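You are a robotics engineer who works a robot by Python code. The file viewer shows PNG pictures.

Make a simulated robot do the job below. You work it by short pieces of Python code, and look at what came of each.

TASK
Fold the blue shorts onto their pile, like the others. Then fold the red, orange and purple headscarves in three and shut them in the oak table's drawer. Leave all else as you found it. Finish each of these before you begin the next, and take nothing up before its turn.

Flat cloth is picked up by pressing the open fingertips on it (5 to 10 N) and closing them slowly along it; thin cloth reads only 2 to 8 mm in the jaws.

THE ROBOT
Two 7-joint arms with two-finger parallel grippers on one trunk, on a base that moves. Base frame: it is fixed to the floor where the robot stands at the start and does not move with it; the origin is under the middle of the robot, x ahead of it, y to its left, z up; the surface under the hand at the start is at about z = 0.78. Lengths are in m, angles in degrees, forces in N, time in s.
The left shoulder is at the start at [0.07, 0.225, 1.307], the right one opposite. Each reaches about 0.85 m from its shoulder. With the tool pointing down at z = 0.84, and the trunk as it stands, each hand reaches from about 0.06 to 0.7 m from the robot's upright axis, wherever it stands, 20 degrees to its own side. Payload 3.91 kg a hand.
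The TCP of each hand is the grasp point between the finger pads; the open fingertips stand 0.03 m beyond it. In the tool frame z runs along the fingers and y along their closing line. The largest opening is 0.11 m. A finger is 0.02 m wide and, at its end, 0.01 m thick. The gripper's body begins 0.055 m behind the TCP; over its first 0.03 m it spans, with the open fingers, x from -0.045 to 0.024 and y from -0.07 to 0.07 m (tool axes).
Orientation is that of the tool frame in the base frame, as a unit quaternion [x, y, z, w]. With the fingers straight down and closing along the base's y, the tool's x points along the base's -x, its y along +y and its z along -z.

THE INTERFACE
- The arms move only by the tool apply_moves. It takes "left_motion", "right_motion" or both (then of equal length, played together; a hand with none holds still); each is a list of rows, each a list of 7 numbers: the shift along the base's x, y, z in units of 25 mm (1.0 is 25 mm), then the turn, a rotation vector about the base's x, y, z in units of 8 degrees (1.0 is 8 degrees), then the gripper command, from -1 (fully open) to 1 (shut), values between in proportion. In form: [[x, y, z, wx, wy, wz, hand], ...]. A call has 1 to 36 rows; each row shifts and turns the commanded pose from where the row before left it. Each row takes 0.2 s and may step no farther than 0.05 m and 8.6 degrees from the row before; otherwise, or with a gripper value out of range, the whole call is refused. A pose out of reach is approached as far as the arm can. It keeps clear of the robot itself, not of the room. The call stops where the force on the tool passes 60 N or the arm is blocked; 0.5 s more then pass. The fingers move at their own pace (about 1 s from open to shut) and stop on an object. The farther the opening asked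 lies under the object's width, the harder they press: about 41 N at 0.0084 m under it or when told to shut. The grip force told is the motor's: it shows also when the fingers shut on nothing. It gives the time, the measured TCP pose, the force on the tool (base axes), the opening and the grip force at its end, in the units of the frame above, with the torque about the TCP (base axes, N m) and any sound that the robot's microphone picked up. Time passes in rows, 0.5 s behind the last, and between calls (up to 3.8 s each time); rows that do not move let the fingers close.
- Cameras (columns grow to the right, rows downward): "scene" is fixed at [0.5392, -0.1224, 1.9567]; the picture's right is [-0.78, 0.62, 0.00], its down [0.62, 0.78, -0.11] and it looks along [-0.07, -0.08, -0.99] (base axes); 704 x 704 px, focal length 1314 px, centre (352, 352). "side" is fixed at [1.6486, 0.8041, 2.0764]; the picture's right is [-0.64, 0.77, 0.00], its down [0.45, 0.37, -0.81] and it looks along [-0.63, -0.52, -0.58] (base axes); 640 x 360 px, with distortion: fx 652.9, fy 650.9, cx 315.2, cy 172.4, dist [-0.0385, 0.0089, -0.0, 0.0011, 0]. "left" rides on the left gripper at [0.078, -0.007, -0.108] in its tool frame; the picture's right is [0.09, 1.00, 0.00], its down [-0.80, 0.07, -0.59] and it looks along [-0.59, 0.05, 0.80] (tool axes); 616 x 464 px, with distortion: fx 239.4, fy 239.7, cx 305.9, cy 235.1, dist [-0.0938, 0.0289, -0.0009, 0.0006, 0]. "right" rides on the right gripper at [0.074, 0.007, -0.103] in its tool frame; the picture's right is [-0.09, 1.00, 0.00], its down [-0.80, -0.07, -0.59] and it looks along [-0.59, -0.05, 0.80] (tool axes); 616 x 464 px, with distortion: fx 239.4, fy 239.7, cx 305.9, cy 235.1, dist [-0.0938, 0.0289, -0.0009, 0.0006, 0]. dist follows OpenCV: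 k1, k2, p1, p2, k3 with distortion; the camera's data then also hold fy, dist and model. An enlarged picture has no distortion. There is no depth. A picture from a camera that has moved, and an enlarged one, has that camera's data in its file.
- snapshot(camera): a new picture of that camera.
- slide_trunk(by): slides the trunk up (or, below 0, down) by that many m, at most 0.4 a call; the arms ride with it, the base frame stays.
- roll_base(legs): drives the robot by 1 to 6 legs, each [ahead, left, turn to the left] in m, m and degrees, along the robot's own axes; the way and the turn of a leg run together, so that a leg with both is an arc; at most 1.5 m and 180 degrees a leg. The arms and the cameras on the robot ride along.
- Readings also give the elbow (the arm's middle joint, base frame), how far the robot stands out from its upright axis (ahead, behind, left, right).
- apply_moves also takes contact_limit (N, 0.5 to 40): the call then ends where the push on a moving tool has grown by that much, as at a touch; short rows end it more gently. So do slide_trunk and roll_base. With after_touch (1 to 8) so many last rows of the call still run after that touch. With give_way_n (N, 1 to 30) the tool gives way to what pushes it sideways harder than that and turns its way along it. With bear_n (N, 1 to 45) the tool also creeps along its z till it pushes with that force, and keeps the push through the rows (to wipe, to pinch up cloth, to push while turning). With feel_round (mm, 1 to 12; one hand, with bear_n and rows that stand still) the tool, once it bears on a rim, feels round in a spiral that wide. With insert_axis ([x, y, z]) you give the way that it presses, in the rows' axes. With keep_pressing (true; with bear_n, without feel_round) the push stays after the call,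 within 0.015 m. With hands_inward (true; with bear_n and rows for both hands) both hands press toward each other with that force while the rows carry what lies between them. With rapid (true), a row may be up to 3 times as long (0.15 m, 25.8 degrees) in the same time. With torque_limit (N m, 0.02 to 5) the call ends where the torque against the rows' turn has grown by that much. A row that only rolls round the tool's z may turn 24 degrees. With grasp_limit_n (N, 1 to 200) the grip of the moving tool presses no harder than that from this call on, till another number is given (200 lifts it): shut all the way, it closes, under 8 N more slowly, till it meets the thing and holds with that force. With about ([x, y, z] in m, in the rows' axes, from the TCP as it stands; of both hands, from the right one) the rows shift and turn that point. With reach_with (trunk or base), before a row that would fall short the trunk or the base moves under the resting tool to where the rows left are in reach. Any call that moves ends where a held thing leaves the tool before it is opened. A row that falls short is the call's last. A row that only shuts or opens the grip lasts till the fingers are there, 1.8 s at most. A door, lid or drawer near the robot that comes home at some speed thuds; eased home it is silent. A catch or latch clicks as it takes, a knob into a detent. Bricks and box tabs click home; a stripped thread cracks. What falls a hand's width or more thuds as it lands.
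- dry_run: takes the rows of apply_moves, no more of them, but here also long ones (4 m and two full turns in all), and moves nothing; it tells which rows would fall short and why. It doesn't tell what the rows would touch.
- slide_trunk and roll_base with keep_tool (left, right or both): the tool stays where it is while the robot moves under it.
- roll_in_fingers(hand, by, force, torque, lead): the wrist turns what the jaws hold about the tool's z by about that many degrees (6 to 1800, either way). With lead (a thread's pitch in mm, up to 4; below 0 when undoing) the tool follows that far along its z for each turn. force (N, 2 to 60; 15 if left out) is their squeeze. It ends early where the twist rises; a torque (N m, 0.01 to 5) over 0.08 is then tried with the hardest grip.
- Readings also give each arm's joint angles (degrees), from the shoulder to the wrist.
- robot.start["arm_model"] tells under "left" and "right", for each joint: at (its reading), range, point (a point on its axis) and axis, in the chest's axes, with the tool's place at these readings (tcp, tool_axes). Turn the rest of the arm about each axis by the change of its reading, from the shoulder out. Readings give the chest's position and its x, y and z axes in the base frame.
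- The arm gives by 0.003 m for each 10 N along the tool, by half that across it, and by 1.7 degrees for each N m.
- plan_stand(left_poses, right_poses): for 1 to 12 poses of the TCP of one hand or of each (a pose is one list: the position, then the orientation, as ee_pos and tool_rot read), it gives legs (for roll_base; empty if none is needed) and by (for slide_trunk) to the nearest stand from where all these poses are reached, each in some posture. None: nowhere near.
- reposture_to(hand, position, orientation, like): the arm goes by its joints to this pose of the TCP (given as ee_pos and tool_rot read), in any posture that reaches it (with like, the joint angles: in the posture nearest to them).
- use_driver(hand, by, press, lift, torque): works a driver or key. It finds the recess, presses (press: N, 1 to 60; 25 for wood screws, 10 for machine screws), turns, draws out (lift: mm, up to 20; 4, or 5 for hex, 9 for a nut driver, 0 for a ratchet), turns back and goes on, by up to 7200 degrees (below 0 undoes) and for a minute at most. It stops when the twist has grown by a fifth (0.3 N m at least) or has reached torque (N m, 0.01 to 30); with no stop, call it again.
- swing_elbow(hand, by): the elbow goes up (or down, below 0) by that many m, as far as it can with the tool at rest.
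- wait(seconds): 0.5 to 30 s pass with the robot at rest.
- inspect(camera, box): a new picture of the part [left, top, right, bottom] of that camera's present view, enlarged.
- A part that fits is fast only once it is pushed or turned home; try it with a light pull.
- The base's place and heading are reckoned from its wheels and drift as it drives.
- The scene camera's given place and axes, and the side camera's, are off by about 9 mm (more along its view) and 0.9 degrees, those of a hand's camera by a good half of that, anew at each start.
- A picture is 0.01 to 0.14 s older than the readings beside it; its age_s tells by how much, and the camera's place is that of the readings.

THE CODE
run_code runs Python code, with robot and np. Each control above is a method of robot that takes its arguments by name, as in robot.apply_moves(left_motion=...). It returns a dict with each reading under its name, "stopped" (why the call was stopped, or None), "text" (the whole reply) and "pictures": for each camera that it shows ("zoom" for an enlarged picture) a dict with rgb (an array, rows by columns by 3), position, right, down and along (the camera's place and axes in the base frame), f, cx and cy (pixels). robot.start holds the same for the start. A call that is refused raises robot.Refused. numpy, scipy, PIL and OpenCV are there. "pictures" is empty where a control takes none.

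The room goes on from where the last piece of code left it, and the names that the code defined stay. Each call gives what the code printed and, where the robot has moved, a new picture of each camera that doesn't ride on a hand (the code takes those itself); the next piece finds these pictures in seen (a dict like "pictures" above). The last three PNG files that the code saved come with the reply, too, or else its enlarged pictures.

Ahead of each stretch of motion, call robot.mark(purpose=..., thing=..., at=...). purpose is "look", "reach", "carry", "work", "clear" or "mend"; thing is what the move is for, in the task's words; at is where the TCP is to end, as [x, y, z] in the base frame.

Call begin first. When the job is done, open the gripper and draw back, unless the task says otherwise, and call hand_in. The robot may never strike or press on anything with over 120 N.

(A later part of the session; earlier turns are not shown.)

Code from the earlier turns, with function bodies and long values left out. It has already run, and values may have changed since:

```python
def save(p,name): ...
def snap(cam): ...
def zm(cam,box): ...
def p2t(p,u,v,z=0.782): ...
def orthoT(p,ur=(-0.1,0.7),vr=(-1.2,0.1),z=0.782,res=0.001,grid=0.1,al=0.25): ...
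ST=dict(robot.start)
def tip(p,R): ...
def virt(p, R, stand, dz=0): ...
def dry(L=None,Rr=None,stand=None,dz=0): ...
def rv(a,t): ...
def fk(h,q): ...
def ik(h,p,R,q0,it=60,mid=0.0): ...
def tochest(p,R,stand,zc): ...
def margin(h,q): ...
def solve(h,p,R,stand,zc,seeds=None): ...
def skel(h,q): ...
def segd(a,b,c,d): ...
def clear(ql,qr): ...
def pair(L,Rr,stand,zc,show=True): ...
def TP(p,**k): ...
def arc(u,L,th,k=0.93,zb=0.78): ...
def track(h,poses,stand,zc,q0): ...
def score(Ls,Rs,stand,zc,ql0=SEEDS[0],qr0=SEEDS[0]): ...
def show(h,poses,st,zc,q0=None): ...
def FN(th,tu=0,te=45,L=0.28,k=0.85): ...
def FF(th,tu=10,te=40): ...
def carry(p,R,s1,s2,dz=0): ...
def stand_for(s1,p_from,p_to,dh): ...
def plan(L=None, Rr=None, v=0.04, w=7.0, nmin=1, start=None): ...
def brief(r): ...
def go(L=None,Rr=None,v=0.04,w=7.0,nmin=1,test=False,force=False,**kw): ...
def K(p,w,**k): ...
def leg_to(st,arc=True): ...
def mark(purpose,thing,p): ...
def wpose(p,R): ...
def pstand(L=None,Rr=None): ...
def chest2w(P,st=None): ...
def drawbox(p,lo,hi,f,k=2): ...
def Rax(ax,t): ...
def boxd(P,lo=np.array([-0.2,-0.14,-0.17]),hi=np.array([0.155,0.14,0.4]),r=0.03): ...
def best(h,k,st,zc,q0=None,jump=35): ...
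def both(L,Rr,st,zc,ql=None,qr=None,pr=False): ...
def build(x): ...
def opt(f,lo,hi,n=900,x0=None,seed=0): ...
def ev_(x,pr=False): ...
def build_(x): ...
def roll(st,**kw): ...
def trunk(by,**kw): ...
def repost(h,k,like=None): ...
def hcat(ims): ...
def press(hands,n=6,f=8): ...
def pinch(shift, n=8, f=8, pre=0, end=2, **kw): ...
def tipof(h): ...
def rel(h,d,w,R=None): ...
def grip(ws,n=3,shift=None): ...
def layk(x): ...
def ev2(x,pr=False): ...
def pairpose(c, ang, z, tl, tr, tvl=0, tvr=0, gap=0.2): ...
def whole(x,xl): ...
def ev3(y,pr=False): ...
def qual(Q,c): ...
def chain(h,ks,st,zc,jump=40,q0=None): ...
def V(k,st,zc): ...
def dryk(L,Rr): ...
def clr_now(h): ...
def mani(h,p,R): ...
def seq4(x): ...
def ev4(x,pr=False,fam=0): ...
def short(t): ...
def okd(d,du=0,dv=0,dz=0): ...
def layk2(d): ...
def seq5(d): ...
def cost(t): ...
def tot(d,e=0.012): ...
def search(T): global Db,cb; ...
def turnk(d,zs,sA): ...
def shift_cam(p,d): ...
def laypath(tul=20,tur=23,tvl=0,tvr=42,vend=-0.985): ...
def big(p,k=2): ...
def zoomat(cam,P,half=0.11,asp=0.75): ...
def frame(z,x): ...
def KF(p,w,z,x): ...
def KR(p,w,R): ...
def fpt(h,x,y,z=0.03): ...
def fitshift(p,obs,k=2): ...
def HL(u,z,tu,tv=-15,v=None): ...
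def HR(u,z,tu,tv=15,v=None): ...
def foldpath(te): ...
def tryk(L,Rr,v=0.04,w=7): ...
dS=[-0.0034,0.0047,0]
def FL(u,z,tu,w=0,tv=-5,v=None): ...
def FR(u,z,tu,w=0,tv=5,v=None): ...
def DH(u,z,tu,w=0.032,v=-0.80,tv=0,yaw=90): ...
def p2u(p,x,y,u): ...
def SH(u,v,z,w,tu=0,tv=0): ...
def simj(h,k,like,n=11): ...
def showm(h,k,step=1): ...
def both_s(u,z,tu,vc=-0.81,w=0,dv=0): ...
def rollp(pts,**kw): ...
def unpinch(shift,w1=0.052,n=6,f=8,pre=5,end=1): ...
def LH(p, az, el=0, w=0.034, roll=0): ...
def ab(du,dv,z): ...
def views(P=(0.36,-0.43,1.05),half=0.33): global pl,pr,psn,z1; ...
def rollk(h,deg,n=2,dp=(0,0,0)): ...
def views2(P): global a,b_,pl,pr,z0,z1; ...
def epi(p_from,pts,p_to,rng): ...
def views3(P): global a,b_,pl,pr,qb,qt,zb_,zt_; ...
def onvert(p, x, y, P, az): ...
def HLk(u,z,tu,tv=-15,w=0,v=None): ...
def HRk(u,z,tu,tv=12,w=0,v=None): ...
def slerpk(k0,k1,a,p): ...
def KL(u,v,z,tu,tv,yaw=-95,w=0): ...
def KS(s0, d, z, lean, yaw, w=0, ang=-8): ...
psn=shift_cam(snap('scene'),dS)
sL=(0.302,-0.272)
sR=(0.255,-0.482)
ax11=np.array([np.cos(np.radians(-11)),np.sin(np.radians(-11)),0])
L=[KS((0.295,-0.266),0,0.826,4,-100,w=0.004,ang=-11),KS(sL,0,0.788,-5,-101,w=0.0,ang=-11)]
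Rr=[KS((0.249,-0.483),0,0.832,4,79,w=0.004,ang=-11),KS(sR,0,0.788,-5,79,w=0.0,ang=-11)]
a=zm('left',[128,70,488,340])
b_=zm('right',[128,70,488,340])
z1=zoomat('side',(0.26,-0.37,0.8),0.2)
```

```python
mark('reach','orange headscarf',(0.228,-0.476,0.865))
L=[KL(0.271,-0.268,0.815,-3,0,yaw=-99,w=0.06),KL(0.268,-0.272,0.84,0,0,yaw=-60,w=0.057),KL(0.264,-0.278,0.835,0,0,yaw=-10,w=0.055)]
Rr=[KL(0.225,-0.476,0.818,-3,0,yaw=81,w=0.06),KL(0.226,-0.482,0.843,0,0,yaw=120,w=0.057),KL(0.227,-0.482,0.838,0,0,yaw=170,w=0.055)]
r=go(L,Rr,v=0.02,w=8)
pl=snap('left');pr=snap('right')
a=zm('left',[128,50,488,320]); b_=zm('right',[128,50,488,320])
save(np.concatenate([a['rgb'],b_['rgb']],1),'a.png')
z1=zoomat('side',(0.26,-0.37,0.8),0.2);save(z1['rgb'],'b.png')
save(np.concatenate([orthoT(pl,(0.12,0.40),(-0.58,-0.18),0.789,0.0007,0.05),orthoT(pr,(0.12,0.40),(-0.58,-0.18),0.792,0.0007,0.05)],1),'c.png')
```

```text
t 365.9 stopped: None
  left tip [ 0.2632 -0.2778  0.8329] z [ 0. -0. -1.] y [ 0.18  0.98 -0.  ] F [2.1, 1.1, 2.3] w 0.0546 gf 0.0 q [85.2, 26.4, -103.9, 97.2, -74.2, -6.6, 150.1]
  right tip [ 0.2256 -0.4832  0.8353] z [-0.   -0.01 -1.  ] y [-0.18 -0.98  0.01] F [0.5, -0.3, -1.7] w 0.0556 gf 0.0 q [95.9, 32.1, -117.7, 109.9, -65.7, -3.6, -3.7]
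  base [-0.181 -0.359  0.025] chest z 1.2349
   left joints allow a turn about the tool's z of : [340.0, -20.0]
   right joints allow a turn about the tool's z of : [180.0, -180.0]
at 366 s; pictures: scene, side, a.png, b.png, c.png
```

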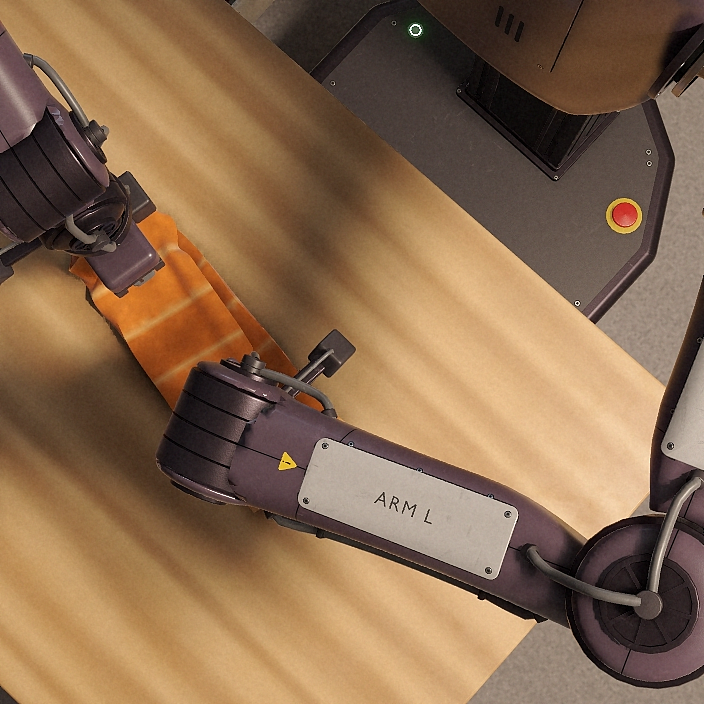

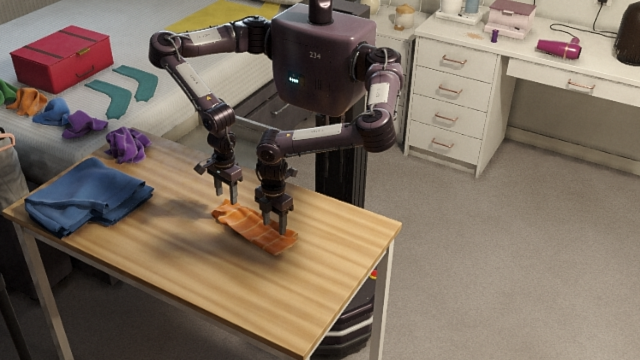

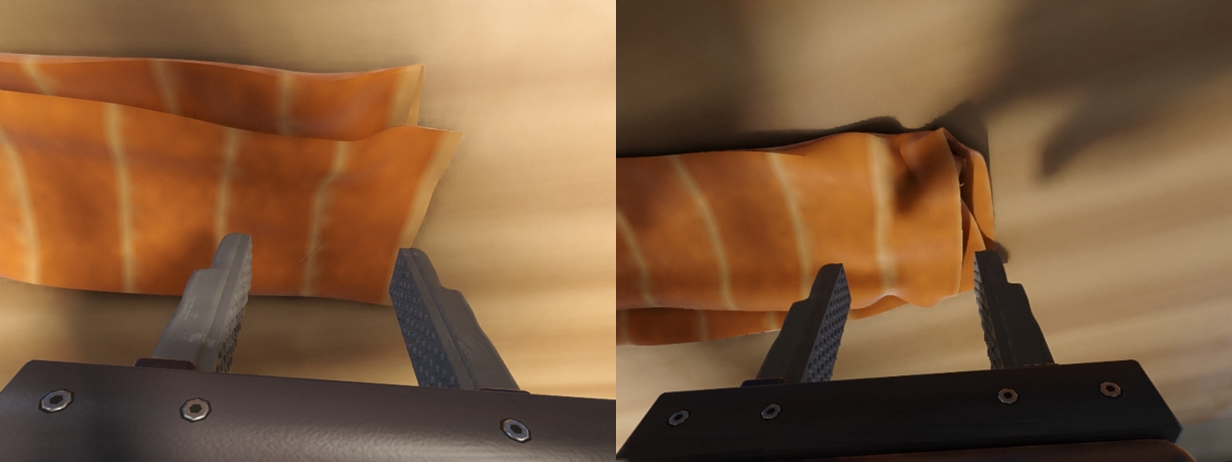

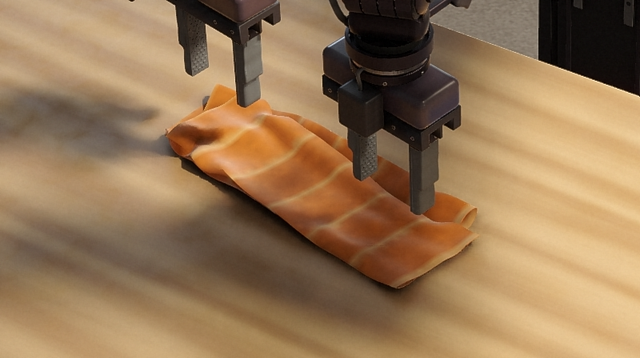

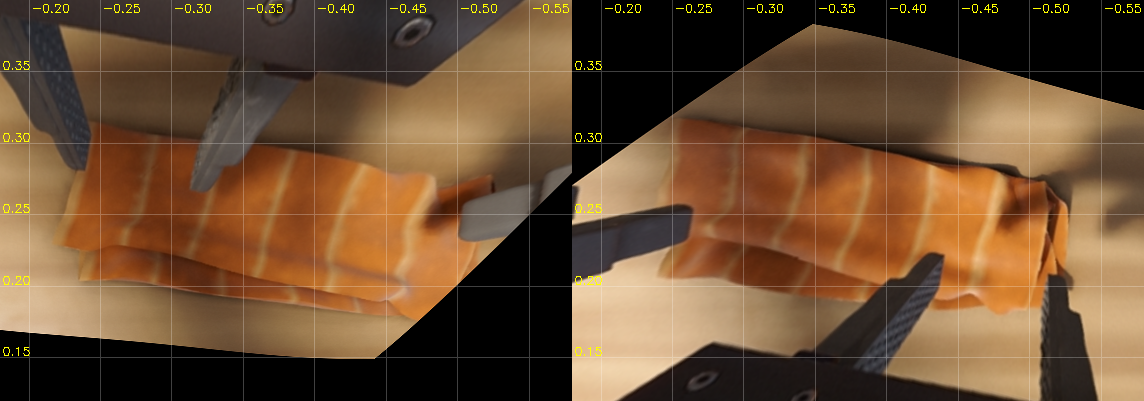

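```python
bv=np.array([np.sin(np.radians(10)),np.cos(np.radians(10)),0])
mark('reach','orange headscarf',(0.232,-0.456,0.813))
L=[KL(0.262,-0.279,0.803,0,0,yaw=-10,w=0.05),KL(0.262,-0.279,0.788,0,0,yaw=-10,w=0.05)]
Rr=[KL(0.229,-0.474,0.808,0,0,yaw=170,w=0.05),KL(0.229,-0.474,0.788,0,0,yaw=170,w=0.05)]
t=tryk(L+[KL(0.259,-0.298,0.782,0,0,yaw=-10),KL(0.27,-0.298,0.87,4,0,yaw=0)],Rr+[KL(0.232,-0.455,0.782,0,0,yaw=170),KL(0.27,-0.458,0.87,4,0,yaw=180)]);print(t)
if 'every' in t:
    r=go(L,Rr,v=0.02)
    r=pinch({'left':-0.019*bv,'right':0.019*bv},n=8,pre=5,end=3,f=10)
a=zm('left',[158,90,458,315]); b_=zm('right',[158,90,458,315])
save(np.concatenate([a['rgb'],b_['rgb']],1),'a.png')
z1=zoomat('side',(0.25,-0.38,0.8),0.18);save(z1['rgb'],'b.png')
```

```text
every row is in reach
t 367.2 stopped: None
  left tip [ 0.2623 -0.2789  0.7872] z [-0.01 -0.   -1.  ] y [ 0.18  0.98 -0.  ] F [2.2, 0.2, 2.5] w 0.0507 gf 0.1 q [80.3, 24.4, -106.2, 91.9, -70.0, -9.4, 146.8]
  right tip [ 0.2287 -0.474   0.7869] z [ 0. -0. -1.] y [-0.17 -0.99 -0.  ] F [0.7, 1.7, -0.5] w 0.0497 gf 0.1 q [89.7, 28.9, -119.8, 103.9, -60.7, -7.6, -6.7]
  base [-0.181 -0.359  0.025] chest z 1.2349
   left joints allow a turn about the tool's z of : [340.0, -30.0]
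   right joints allow a turn about the tool's z of : [190.0, -180.0]
t 370.8 stopped: None
  left tip [ 0.2593 -0.2973  0.782 ] z [ 0.  0. -1.] y [0.17 0.98 0.  ] F [2.4, 1.2, 10.7] w 0.0088 gf 41.0 q [79.1, 21.0, -105.8, 89.9, -70.3, -10.5, 148.3]
  right tip [ 0.2332 -0.4559  0.7822] z [ 0. -0. -1.] y [-0.17 -0.99  0.  ] F [2.4, -0.7, 11.4] w 0.0039 gf 8.2 q [88.2, 25.2, -118.8, 100.6, -61.2, -7.1, -6.1]
  base [-0.181 -0.359  0.025] chest z 1.235
   left_mean force : [1.98, 2.07, 10.41]
   right_mean force : [2.47, -0.79, 9.81]
   left joints allow a turn about the tool's z of : [340.0, -30.0]
   right joints allow a turn about the tool's z of : [190.0, -180.0]
at 371 s; pictures: scene, side, a.png, b.png
```

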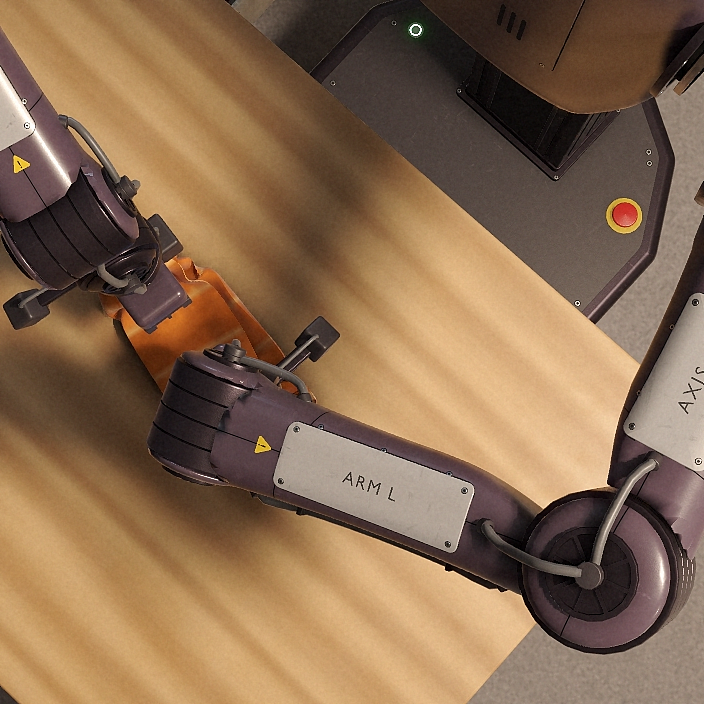

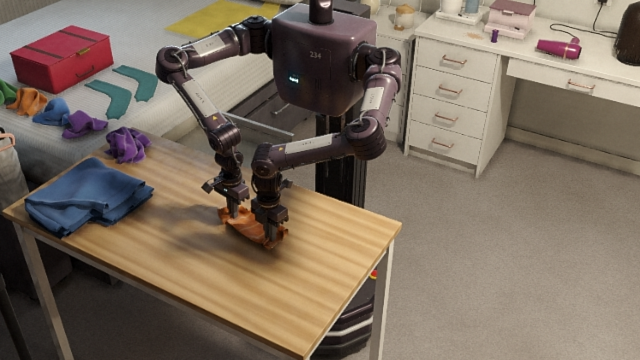

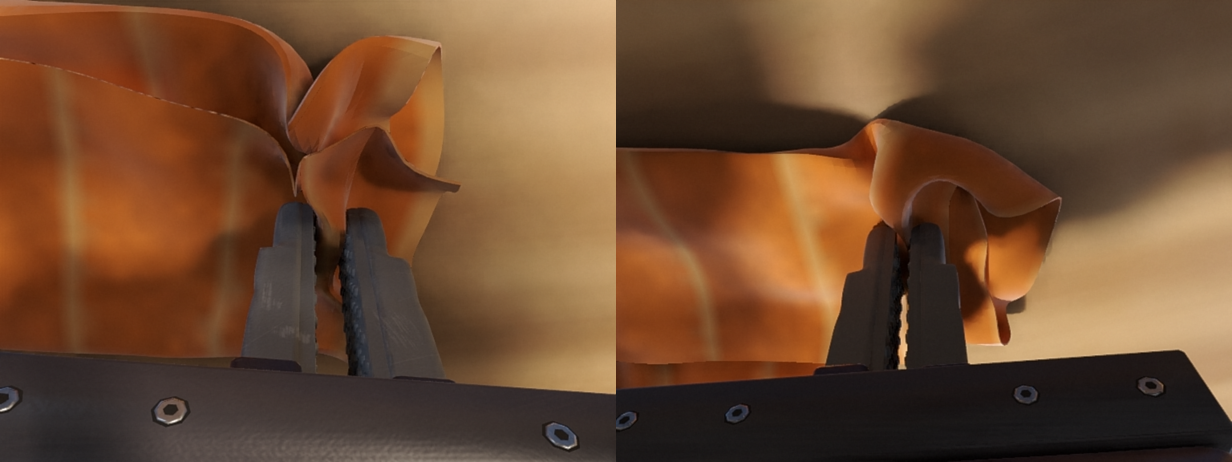

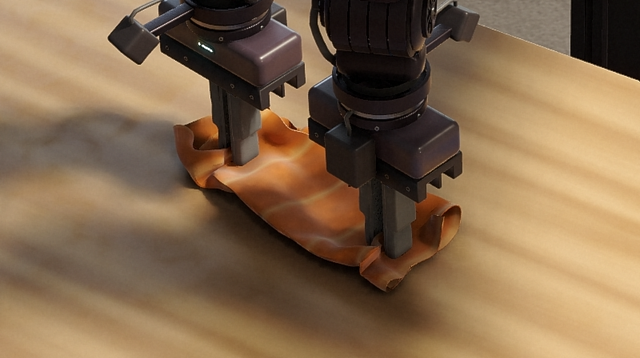

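```python
mark('carry','orange headscarf',(-0.14,-0.895,0.70))
r=grip({'left':0.0,'right':0.0},n=3,shift={'left':[0,0,0.004],'right':[0,0,0.004]})
if ST['right_width']>0.0012:
    r=go([KL(0.259,-0.297,0.815,0,0,yaw=-9),KL(0.27,-0.297,0.865,4,0,yaw=0)],[KL(0.237,-0.457,0.815,0,0,yaw=171),KL(0.27,-0.4585,0.865,4,0,yaw=180)],v=0.02)
a=zm('left',[158,90,458,315]); b_=zm('right',[158,90,458,315])
save(np.concatenate([a['rgb'],b_['rgb']],1),'a.png')
z1=zoomat('side',(0.27,-0.38,0.85),0.18);save(z1['rgb'],'b.png')
```

```text
t 371.8 stopped: None
  left tip [ 0.2589 -0.2973  0.7828] z [-0.  0. -1.] y [ 0.17  0.98 -0.  ] F [1.8, -0.3, 1.9] w 0.0086 gf 40.4 q [79.2, 21.4, -105.6, 90.5, -70.4, -10.4, 148.5]
  right tip [ 0.2327 -0.4552  0.7826] z [ 0. -0. -1.] y [-0.17 -0.99 -0.  ] F [1.8, 1.4, 1.2] w 0.0034 gf 6.4 q [88.3, 25.4, -118.7, 101.0, -61.2, -7.2, -5.8]
  base [-0.181 -0.359  0.025] chest z 1.2348
   left joints allow a turn about the tool's z of : [340.0, -30.0]
   right joints allow a turn about the tool's z of : [190.0, -180.0]
t 373.8 stopped: None
  left tip [ 0.2702 -0.2975  0.8655] z [ 0.07  0.   -1.  ] y [-0.  1.  0.] F [1.4, -0.7, 0.5] w 0.0086 gf 40.9 q [89.3, 24.0, -102.9, 99.9, -76.1, -7.0, 165.6]
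  right tip [ 0.2694 -0.4578  0.8649] z [ 0.06  0.   -1.  ] y [-0. -1. -0.] F [-0.6, 1.8, -0.6] w 0.0034 gf 6.4 q [98.5, 27.9, -114.7, 104.8, -67.2, -1.7, -14.1]
  base [-0.181 -0.359  0.025] chest z 1.2345
   left joints allow a turn about the tool's z of : [360.0, -10.0]
   right joints allow a turn about the tool's z of : [190.0, -170.0]
at 374 s; pictures: scene, side, a.png, b.png
```

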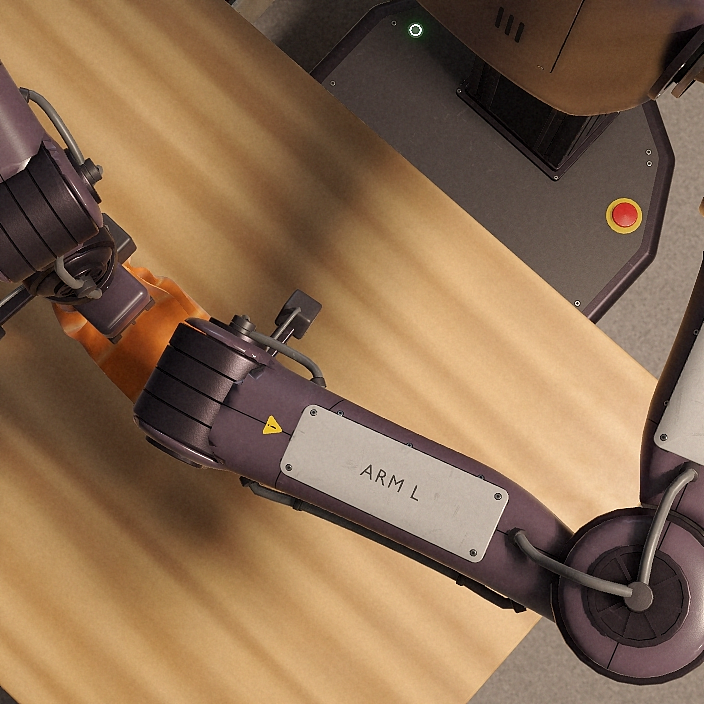

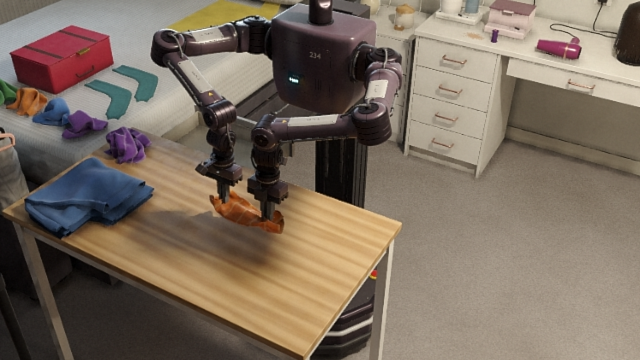

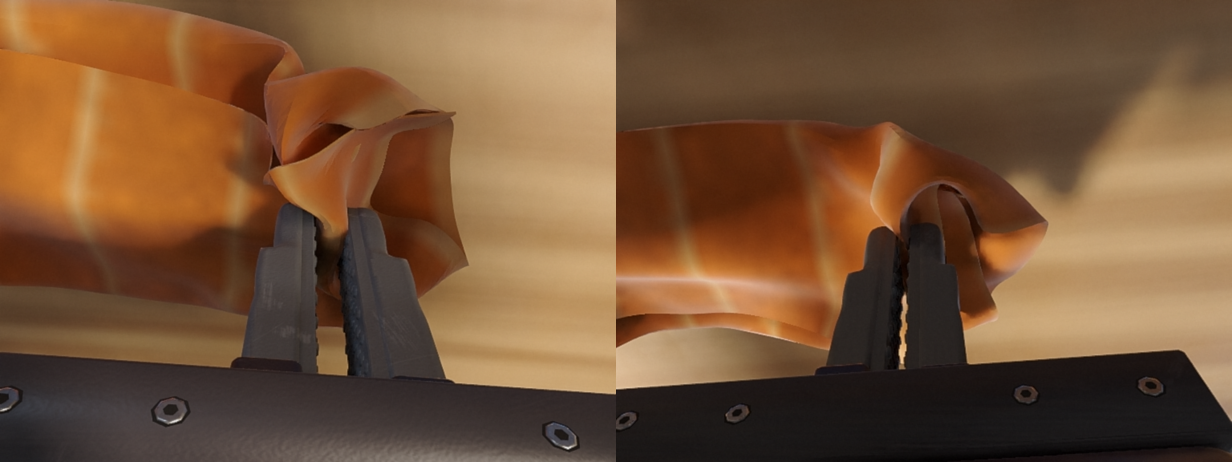

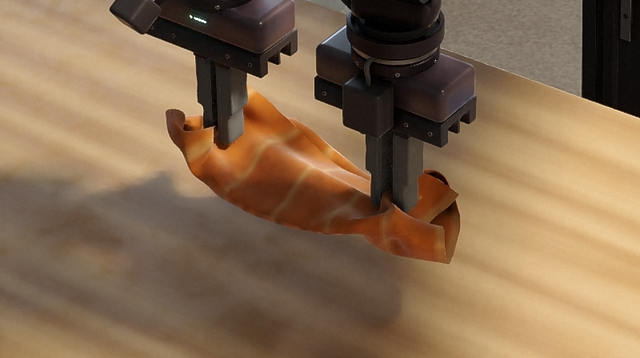

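```python
mark('carry','orange headscarf',(-0.14,-0.895,0.70))
r=rollp([(-0.47,-0.46,0),(-0.597,-0.80,0)])
pl=snap('left');pr=snap('right')
save(np.concatenate([pl['rgb'],pr['rgb']],1),'a.png')
z1=zoomat('side',(-0.14,-0.8,0.8),0.28);save(z1['rgb'],'b.png')
```

```text
t 378.4 stopped: None
  left tip [-0.148  -0.7361  0.8651] z [ 0.07  0.   -1.  ] y [-0.01  1.    0.  ] F [2.7, 0.8, 1.7] w 0.0086 gf 41.2 q [89.2, 24.0, -102.9, 99.9, -76.0, -7.1, 165.5]
  right tip [-0.1477 -0.8968  0.8644] z [ 0.07  0.   -1.  ] y [ 0. -1.  0.] F [-0.1, 0.0, -3.9] w 0.0034 gf 6.3 q [98.4, 28.0, -114.7, 105.2, -67.1, -2.3, -13.9]
  base [-0.6   -0.8    0.425] chest z 1.2346
at 378 s; pictures: scene, side, a.png, b.png
```

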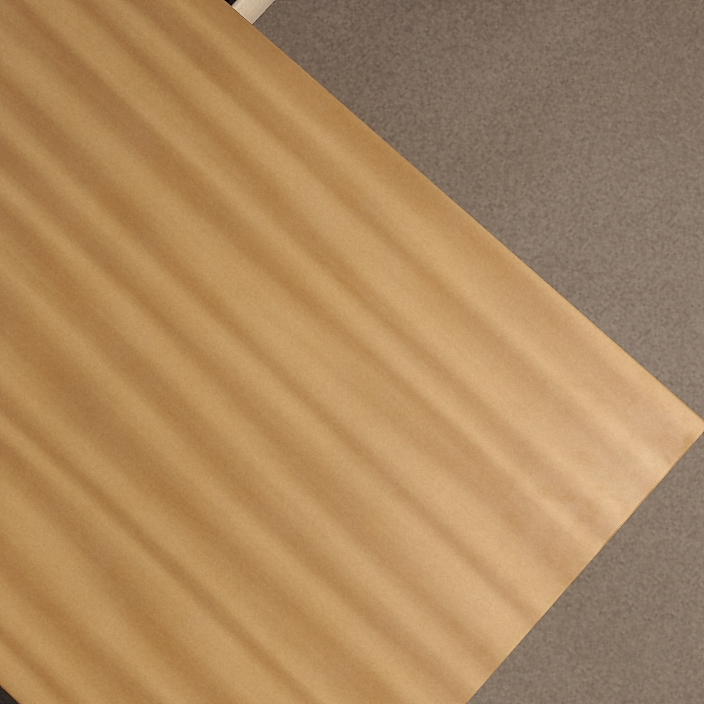

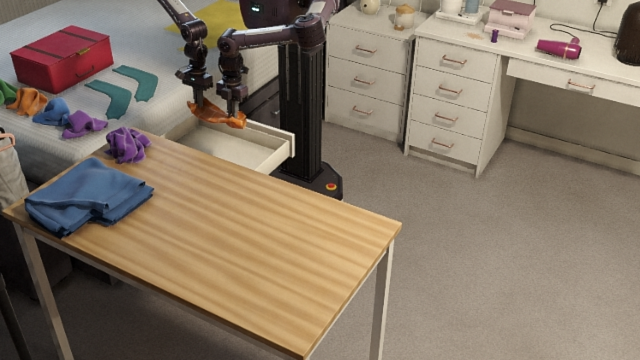

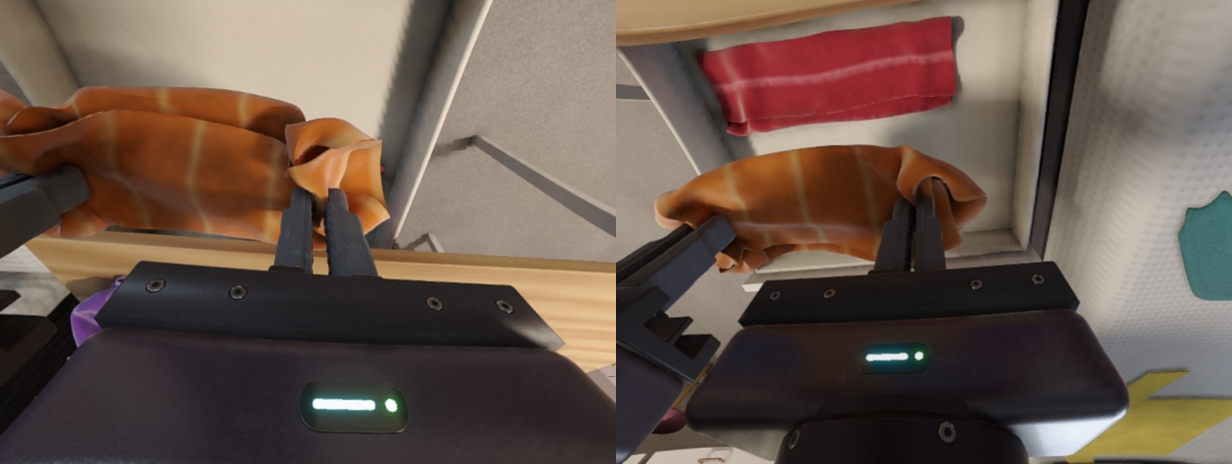

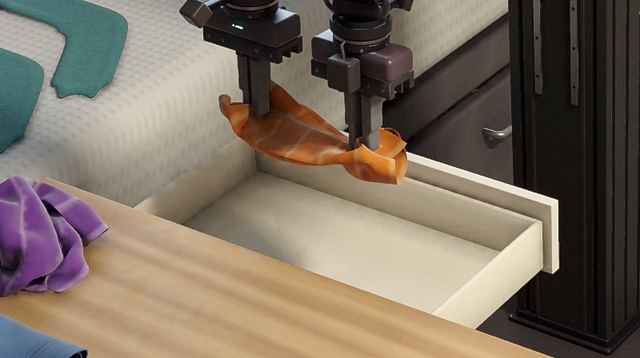

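```python
for nm,x,y,zz in (('red near L',728,132,0.672),('red near mid',830,125,0.67),('red near R',955,104,0.672),('red far R',951,17,0.672),('red far L',699,55,0.672),('floor corner RF',1009,228,0.665),('floor R',1022,50,0.665),('front floor',965,231,0.665),('table edge',700,38,0.78)):
    print(nm,p2t(pr,x-616,y,zz).round(4))
save(orthoT(pr,(-0.35,0.08),(-1.08,-0.55),0.668,0.0008,0.05),'a.png')
```

```text
red near L [-0.0945 -0.6295  0.672 ]
red near mid [-0.1035 -0.7782  0.67  ]
red near R [-0.094  -0.9473  0.672 ]
red far R [-0.0039 -0.9452  0.672 ]
red far L [-0.0076 -0.6389  0.672 ]
floor corner RF [-0.2916 -1.037   0.665 ]
floor R [-0.0403 -1.0308  0.665 ]
front floor [-0.2912 -0.9612  0.665 ]
table edge [-0.0183 -0.731   0.78  ]
at 378 s; pictures: a.png
```

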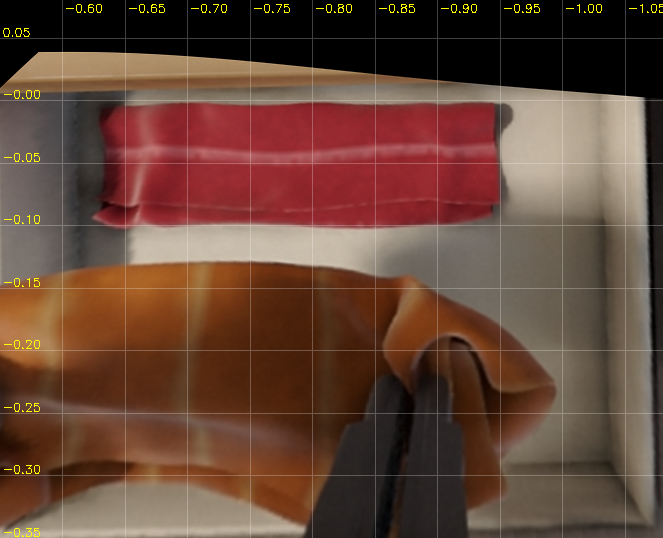

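```python
mark('carry','orange headscarf',(-0.148,-0.897,0.70))
L=[KL(-0.156,-0.7365,0.75,2,0,yaw=0),KL(-0.153,-0.7365,0.70,1,0,yaw=0),KL(-0.148,-0.7365,0.672,0,0,yaw=0)]
Rr=[KL(-0.156,-0.897,0.75,2,0,yaw=180),KL(-0.153,-0.897,0.70,1,0,yaw=180),KL(-0.148,-0.897,0.672,0,0,yaw=180)]
r=go(L,Rr,v=0.022)
a=zm('left',[158,70,458,295]); b_=zm('right',[158,70,458,295])
save(np.concatenate([a['rgb'],b_['rgb']],1),'a.png')
if r is not None and not r['stopped']:
    mark('work','orange headscarf',(-0.148,-0.92,0.697))
    r=unpinch({'left':[0,0.022,0],'right':[0,-0.024,0]},w1=0.055,n=6,f=8,pre=5,end=2)
a=zm('left',[158,70,458,295]); b_=zm('right',[158,70,458,295])
save(np.concatenate([a['rgb'],b_['rgb']],1),'b.png')
```

```text
t 381.0 stopped: None
  left tip [-0.1484 -0.7358  0.6718] z [ 0.  0. -1.] y [0. 1. 0.] F [1.8, -1.3, 3.1] w 0.0086 gf 40.9 q [70.1, 13.5, -114.4, 71.9, -56.6, -10.2, 149.2]
  right tip [-0.1485 -0.8961  0.6719] z [-0. -0. -1.] y [ 0. -1.  0.] F [1.0, -0.8, -0.4] w 0.0034 gf 5.8 q [76.2, 16.5, -124.5, 77.2, -49.9, -5.4, -26.6]
  base [-0.6   -0.8    0.525] chest z 1.2338
   left joints allow a turn about the tool's z of : [340.0, -180.0]
   right joints allow a turn about the tool's z of : [360.0, -160.0]
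t 383.8 stopped: None
  left tip [-0.1479 -0.7141  0.6627] z [-0.  0. -1.] y [-0.  1.  0.] F [1.9, -2.4, 5.7] w 0.0551 gf 0.4 q [69.3, 16.1, -114.8, 71.8, -55.0, -10.1, 146.5]
  right tip [-0.1475 -0.9176  0.6632] z [ 0. -0. -1.] y [ 0. -1.  0.] F [-1.5, 3.0, 6.5] w 0.0546 gf 0.1 q [75.6, 19.0, -125.5, 77.0, -48.0, -5.4, -29.2]
  base [-0.6   -0.8    0.525] chest z 1.2338
   left_mean force : [2.33, -2.2, 5.08]
   right_mean force : [-1.45, 3.64, 7.42]
   left joints allow a turn about the tool's z of : [340.0, -190.0]
   right joints allow a turn about the tool's z of : [360.0, -150.0]
at 384 s; pictures: scene, side, a.png, b.png
```

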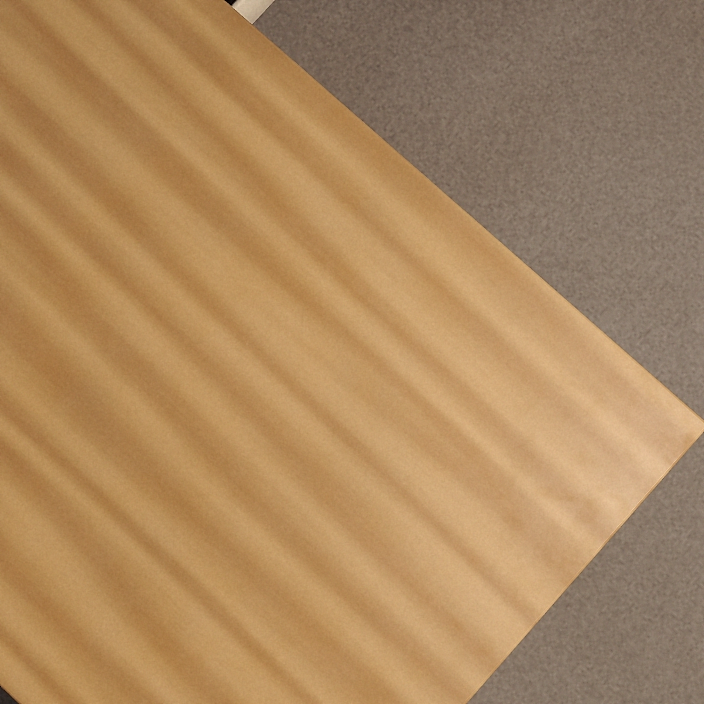

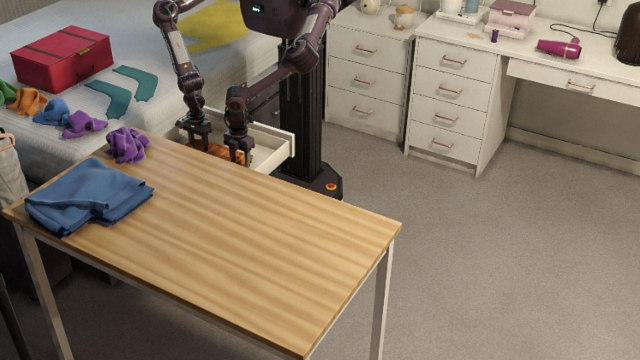

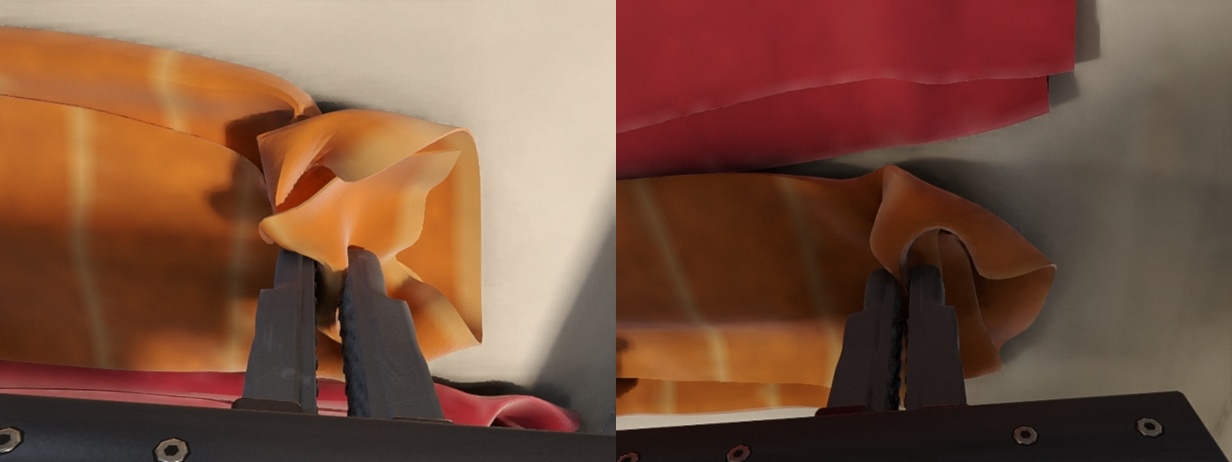

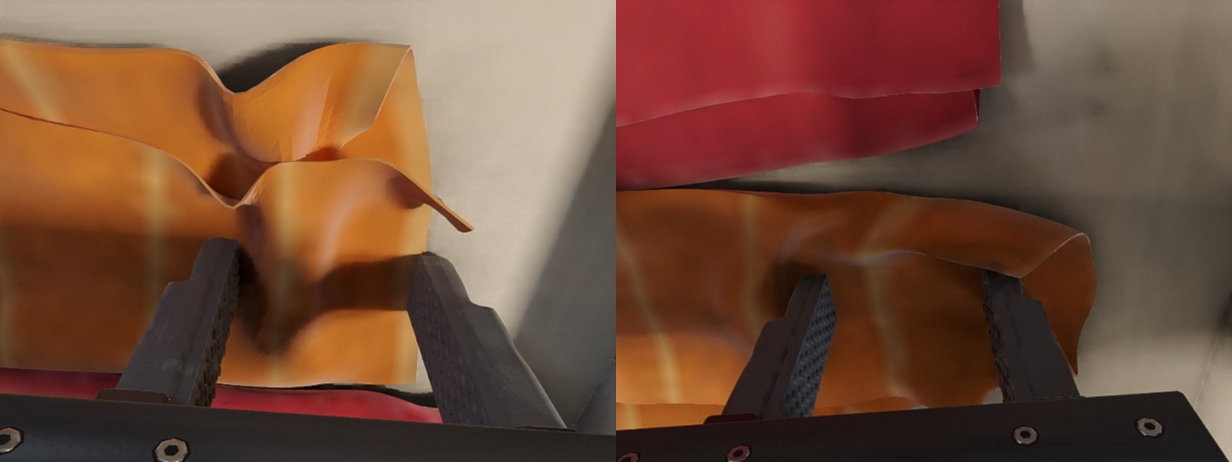

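```python
mark('clear','orange headscarf',(-0.14,-0.925,0.80))
r=go([KL(-0.148,-0.713,0.70,0,0,yaw=0,w=0.055),KL(-0.148,-0.713,0.725,2,0,yaw=-2,w=0.05)],[KL(-0.147,-0.919,0.71,0,0,yaw=180,w=0.055),KL(-0.135,-0.925,0.77,3,0,yaw=180,w=0.05)],v=0.02)
pl=snap('left');pr=snap('right')
a=zm('left',[158,70,458,295]); b_=zm('right',[60,50,420,320])
save(np.concatenate([a['rgb'],b_['rgb']],1),'a.png')
z1=zoomat('side',(-0.15,-0.8,0.69),0.2);save(z1['rgb'],'b.png')
```

```text
t 385.9 stopped: None
  left tip [-0.1482 -0.7121  0.7234] z [ 0.04  0.   -1.  ] y [0.03 1.   0.  ] F [1.5, -0.7, 0.3] w 0.0491 gf 0.1 q [75.3, 21.7, -111.8, 84.7, -60.7, -13.3, 150.2]
  right tip [-0.1354 -0.9276  0.7665] z [ 0.05  0.   -1.  ] y [ 0. -1. -0.] F [-1.6, 2.1, -0.7] w 0.0512 gf 0.1 q [85.2, 29.1, -117.0, 93.1, -59.6, -8.4, -26.2]
  base [-0.6   -0.8    0.525] chest z 1.2348
   left joints allow a turn about the tool's z of : [340.0, -30.0]
   right joints allow a turn about the tool's z of : [210.0, -160.0]
at 386 s; pictures: scene, side, a.png, b.png
```

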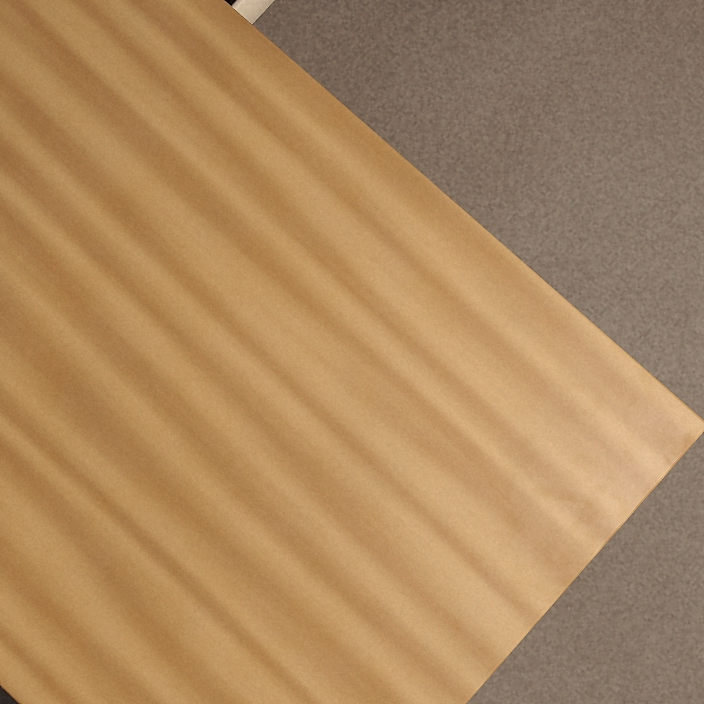

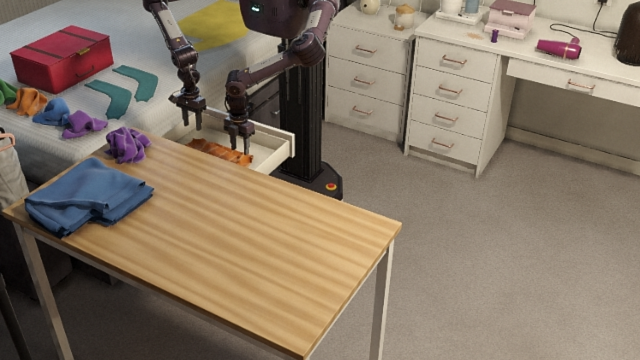

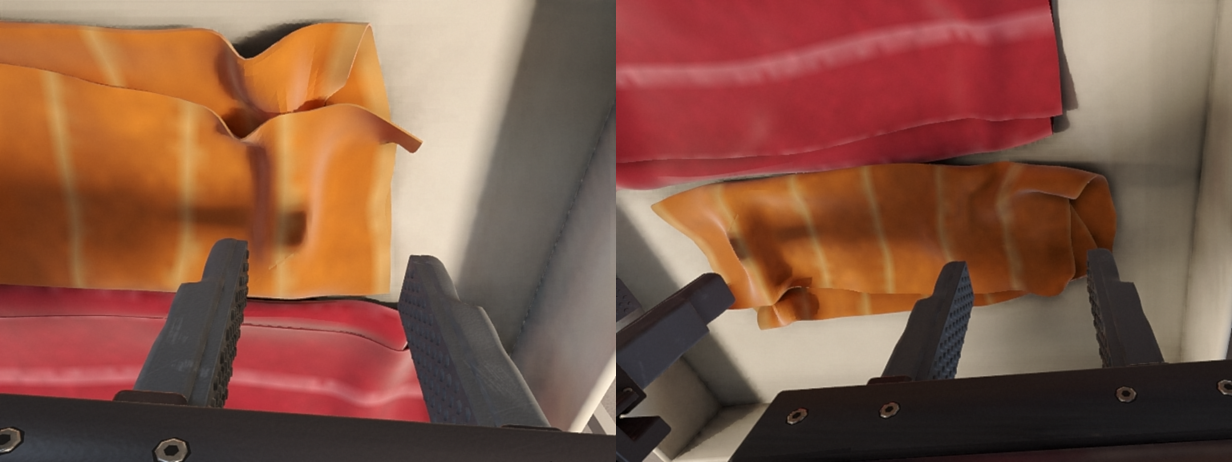

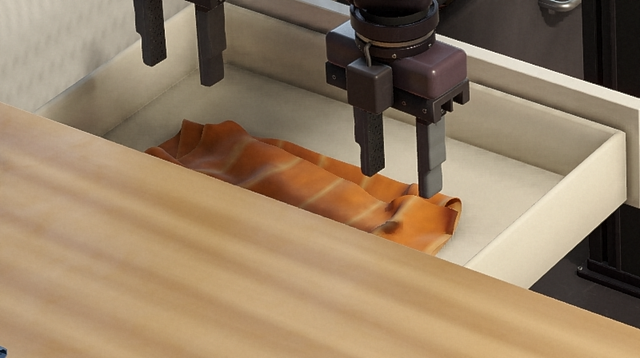

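```python
print('crest',p2t(a,245,137,0.68).round(4),p2t(a,265,200,0.675).round(4),'in foot',p2t(a,205,120,0.665).round(4),'out foot',p2t(a,315,130,0.665).round(4),'end',p2t(a,388,110,0.663).round(4),p2t(a,390,290,0.663).round(4),'near fold',p2t(a,150,27,0.668).round(4))
vc=(p2t(a,205,120,0.665)[1]+p2t(a,315,130,0.665)[1])/2
mark('mend','orange headscarf',(-0.168,vc+0.011,0.694))
r=go([KL(-0.163,vc,0.695,0,0,yaw=0,w=0.042),KL(-0.166,vc,0.668,0,0,yaw=0,w=0.042)],None,v=0.02)
r=unpinch({'left':[0,0.012,0]},w1=0.066,n=5,f=10,pre=5,end=2)
a=zm('left',[158,70,458,295]);save(a['rgb'],'a.png')
```

```text
crest [-0.1774 -0.7417  0.68  ] [-0.1528 -0.7349  0.675 ] in foot [-0.1786 -0.7582  0.665 ] out foot [-0.1773 -0.7167  0.665 ] end [-0.1853 -0.6898  0.663 ] [-0.1066 -0.6755  0.663 ] near fold [-0.207  -0.7736  0.668 ]
t 387.4 stopped: None
  left tip [-0.1657 -0.738   0.6675] z [-0.   -0.01 -1.  ] y [-0.    1.   -0.01] F [1.5, 0.1, 4.3] w 0.0421 gf 0.1 q [68.9, 14.8, -114.0, 74.9, -56.2, -12.5, 150.3]
  right tip [-0.1353 -0.9278  0.7664] z [ 0.05  0.   -1.  ] y [ 0. -1. -0.] F [-2.0, 2.3, -1.0] w 0.0512 gf 0.2 q [85.2, 29.1, -117.0, 93.2, -59.7, -8.4, -26.1]
  base [-0.6   -0.8    0.525] chest z 1.2342
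   left joints allow a turn about the tool's z of : [340.0, -180.0]
t 390.0 stopped: None
  left tip [-0.1658 -0.7281  0.6629] z [-0. -0. -1.] y [ 0.  1. -0.] F [1.4, -3.7, 9.0] w 0.0658 gf 0.0 q [68.4, 16.0, -114.2, 75.0, -55.4, -12.7, 148.7]
  right tip [-0.1355 -0.9279  0.7664] z [ 0.05  0.   -1.  ] y [ 0. -1. -0.] F [-2.0, 2.3, -1.0] w 0.0512 gf 0.1 q [85.2, 29.0, -117.0, 93.0, -59.7, -8.3, -26.2]
  base [-0.6   -0.8    0.525] chest z 1.2342
   left_mean force : [1.37, -4.67, 10.19]
   right_mean force : [-2.0, 2.36, -0.96]
   left joints allow a turn about the tool's z of : [340.0, -190.0]
at 390 s; pictures: scene, side, a.png
```

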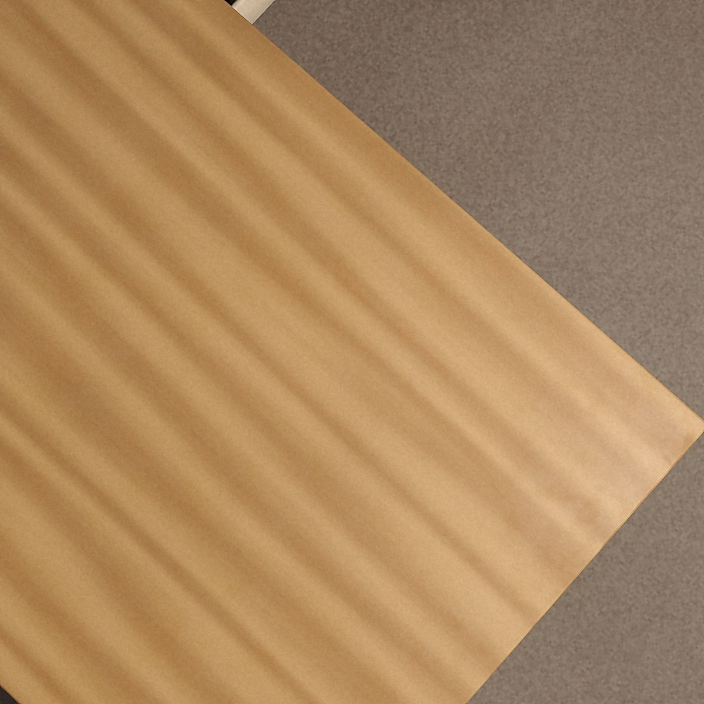

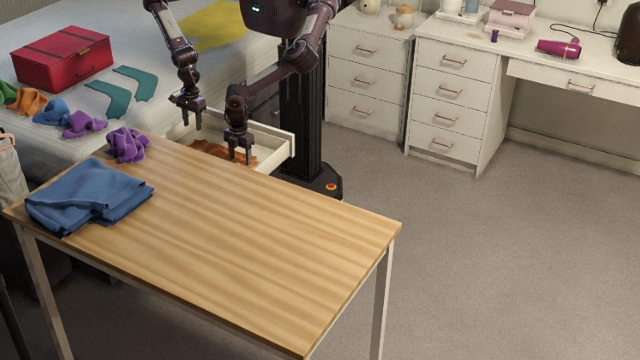

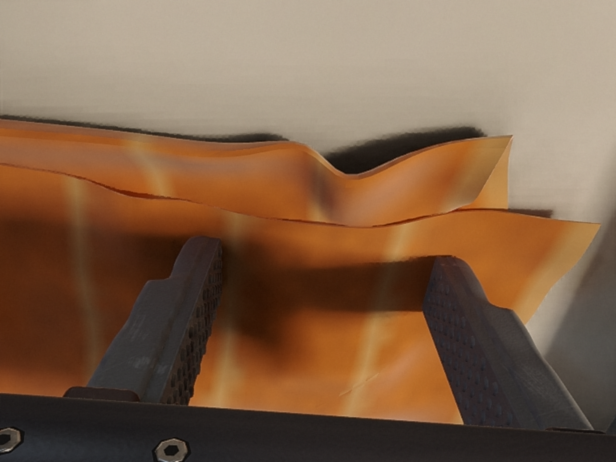

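```python
mark('reach','purple headscarf',(0.10,-0.98,0.99))
L=[KL(-0.166,-0.728,0.71,0,0,yaw=0,w=0.064),KL(-0.15,-0.73,0.82,8,-5,yaw=-15,w=0.045),KL(-0.11,-0.76,0.91,14,-14,yaw=-45,w=0.034)]
Rr=[KL(-0.13,-0.93,0.82,5,0,yaw=180,w=0.05),KL(-0.10,-0.96,0.90,12,0,yaw=180,w=0.048),KL(-0.05,-0.99,0.965,20,0,yaw=180,w=0.045)]
r=go(L,Rr,v=0.035)
pl0=snap('left');pr0=snap('right')
r=roll((-0.45,-0.80,0))
pl=snap('left');pr=snap('right')
save(np.concatenate([np.concatenate([pl0['rgb'],pr0['rgb']],1),np.concatenate([pl['rgb'],pr['rgb']],1)],0),'a.png')
z1=zoomat('side',(0.13,-1.0,0.82),0.12);save(z1['rgb'],'b.png')
```

```text
t 392.6 stopped: None
  left tip [-0.1099 -0.7578  0.9065] z [ 0.24 -0.24 -0.94] y [ 0.71  0.71 -0.  ] F [0.3, -0.5, 2.3] w 0.0351 gf 0.1 q [95.5, 33.3, -106.0, 107.7, -58.8, -9.0, 117.1]
  right tip [-0.0489 -0.9897  0.9657] z [ 0.34 -0.   -0.94] y [-0. -1.  0.] F [0.4, 0.4, 0.9] w 0.0452 gf 0.0 q [107.2, 45.1, -109.9, 106.2, -69.6, -8.4, -29.4]
  base [-0.6   -0.8    0.525] chest z 1.2355
   left joints allow a turn about the tool's z of : [310.0, -60.0]
   right joints allow a turn about the tool's z of : [200.0, -150.0]
t 394.7 stopped: None
  left tip [ 0.0428 -0.7624  0.9063] z [ 0.24 -0.24 -0.94] y [ 0.71  0.7  -0.  ] F [-0.3, 0.0, 2.7] w 0.0351 gf 0.1 q [95.4, 33.5, -106.0, 107.9, -58.4, -9.2, 117.1]
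  right tip [ 0.1012 -0.9944  0.9647] z [ 0.34 -0.01 -0.94] y [-0.01 -1.    0.  ] F [0.7, 1.2, -1.4] w 0.0452 gf 0.0 q [107.2, 45.1, -109.9, 106.2, -69.6, -8.4, -29.3]
  base [-0.447 -0.803  0.125] chest z 1.2354
at 395 s; pictures: scene, side, a.png, b.png
```

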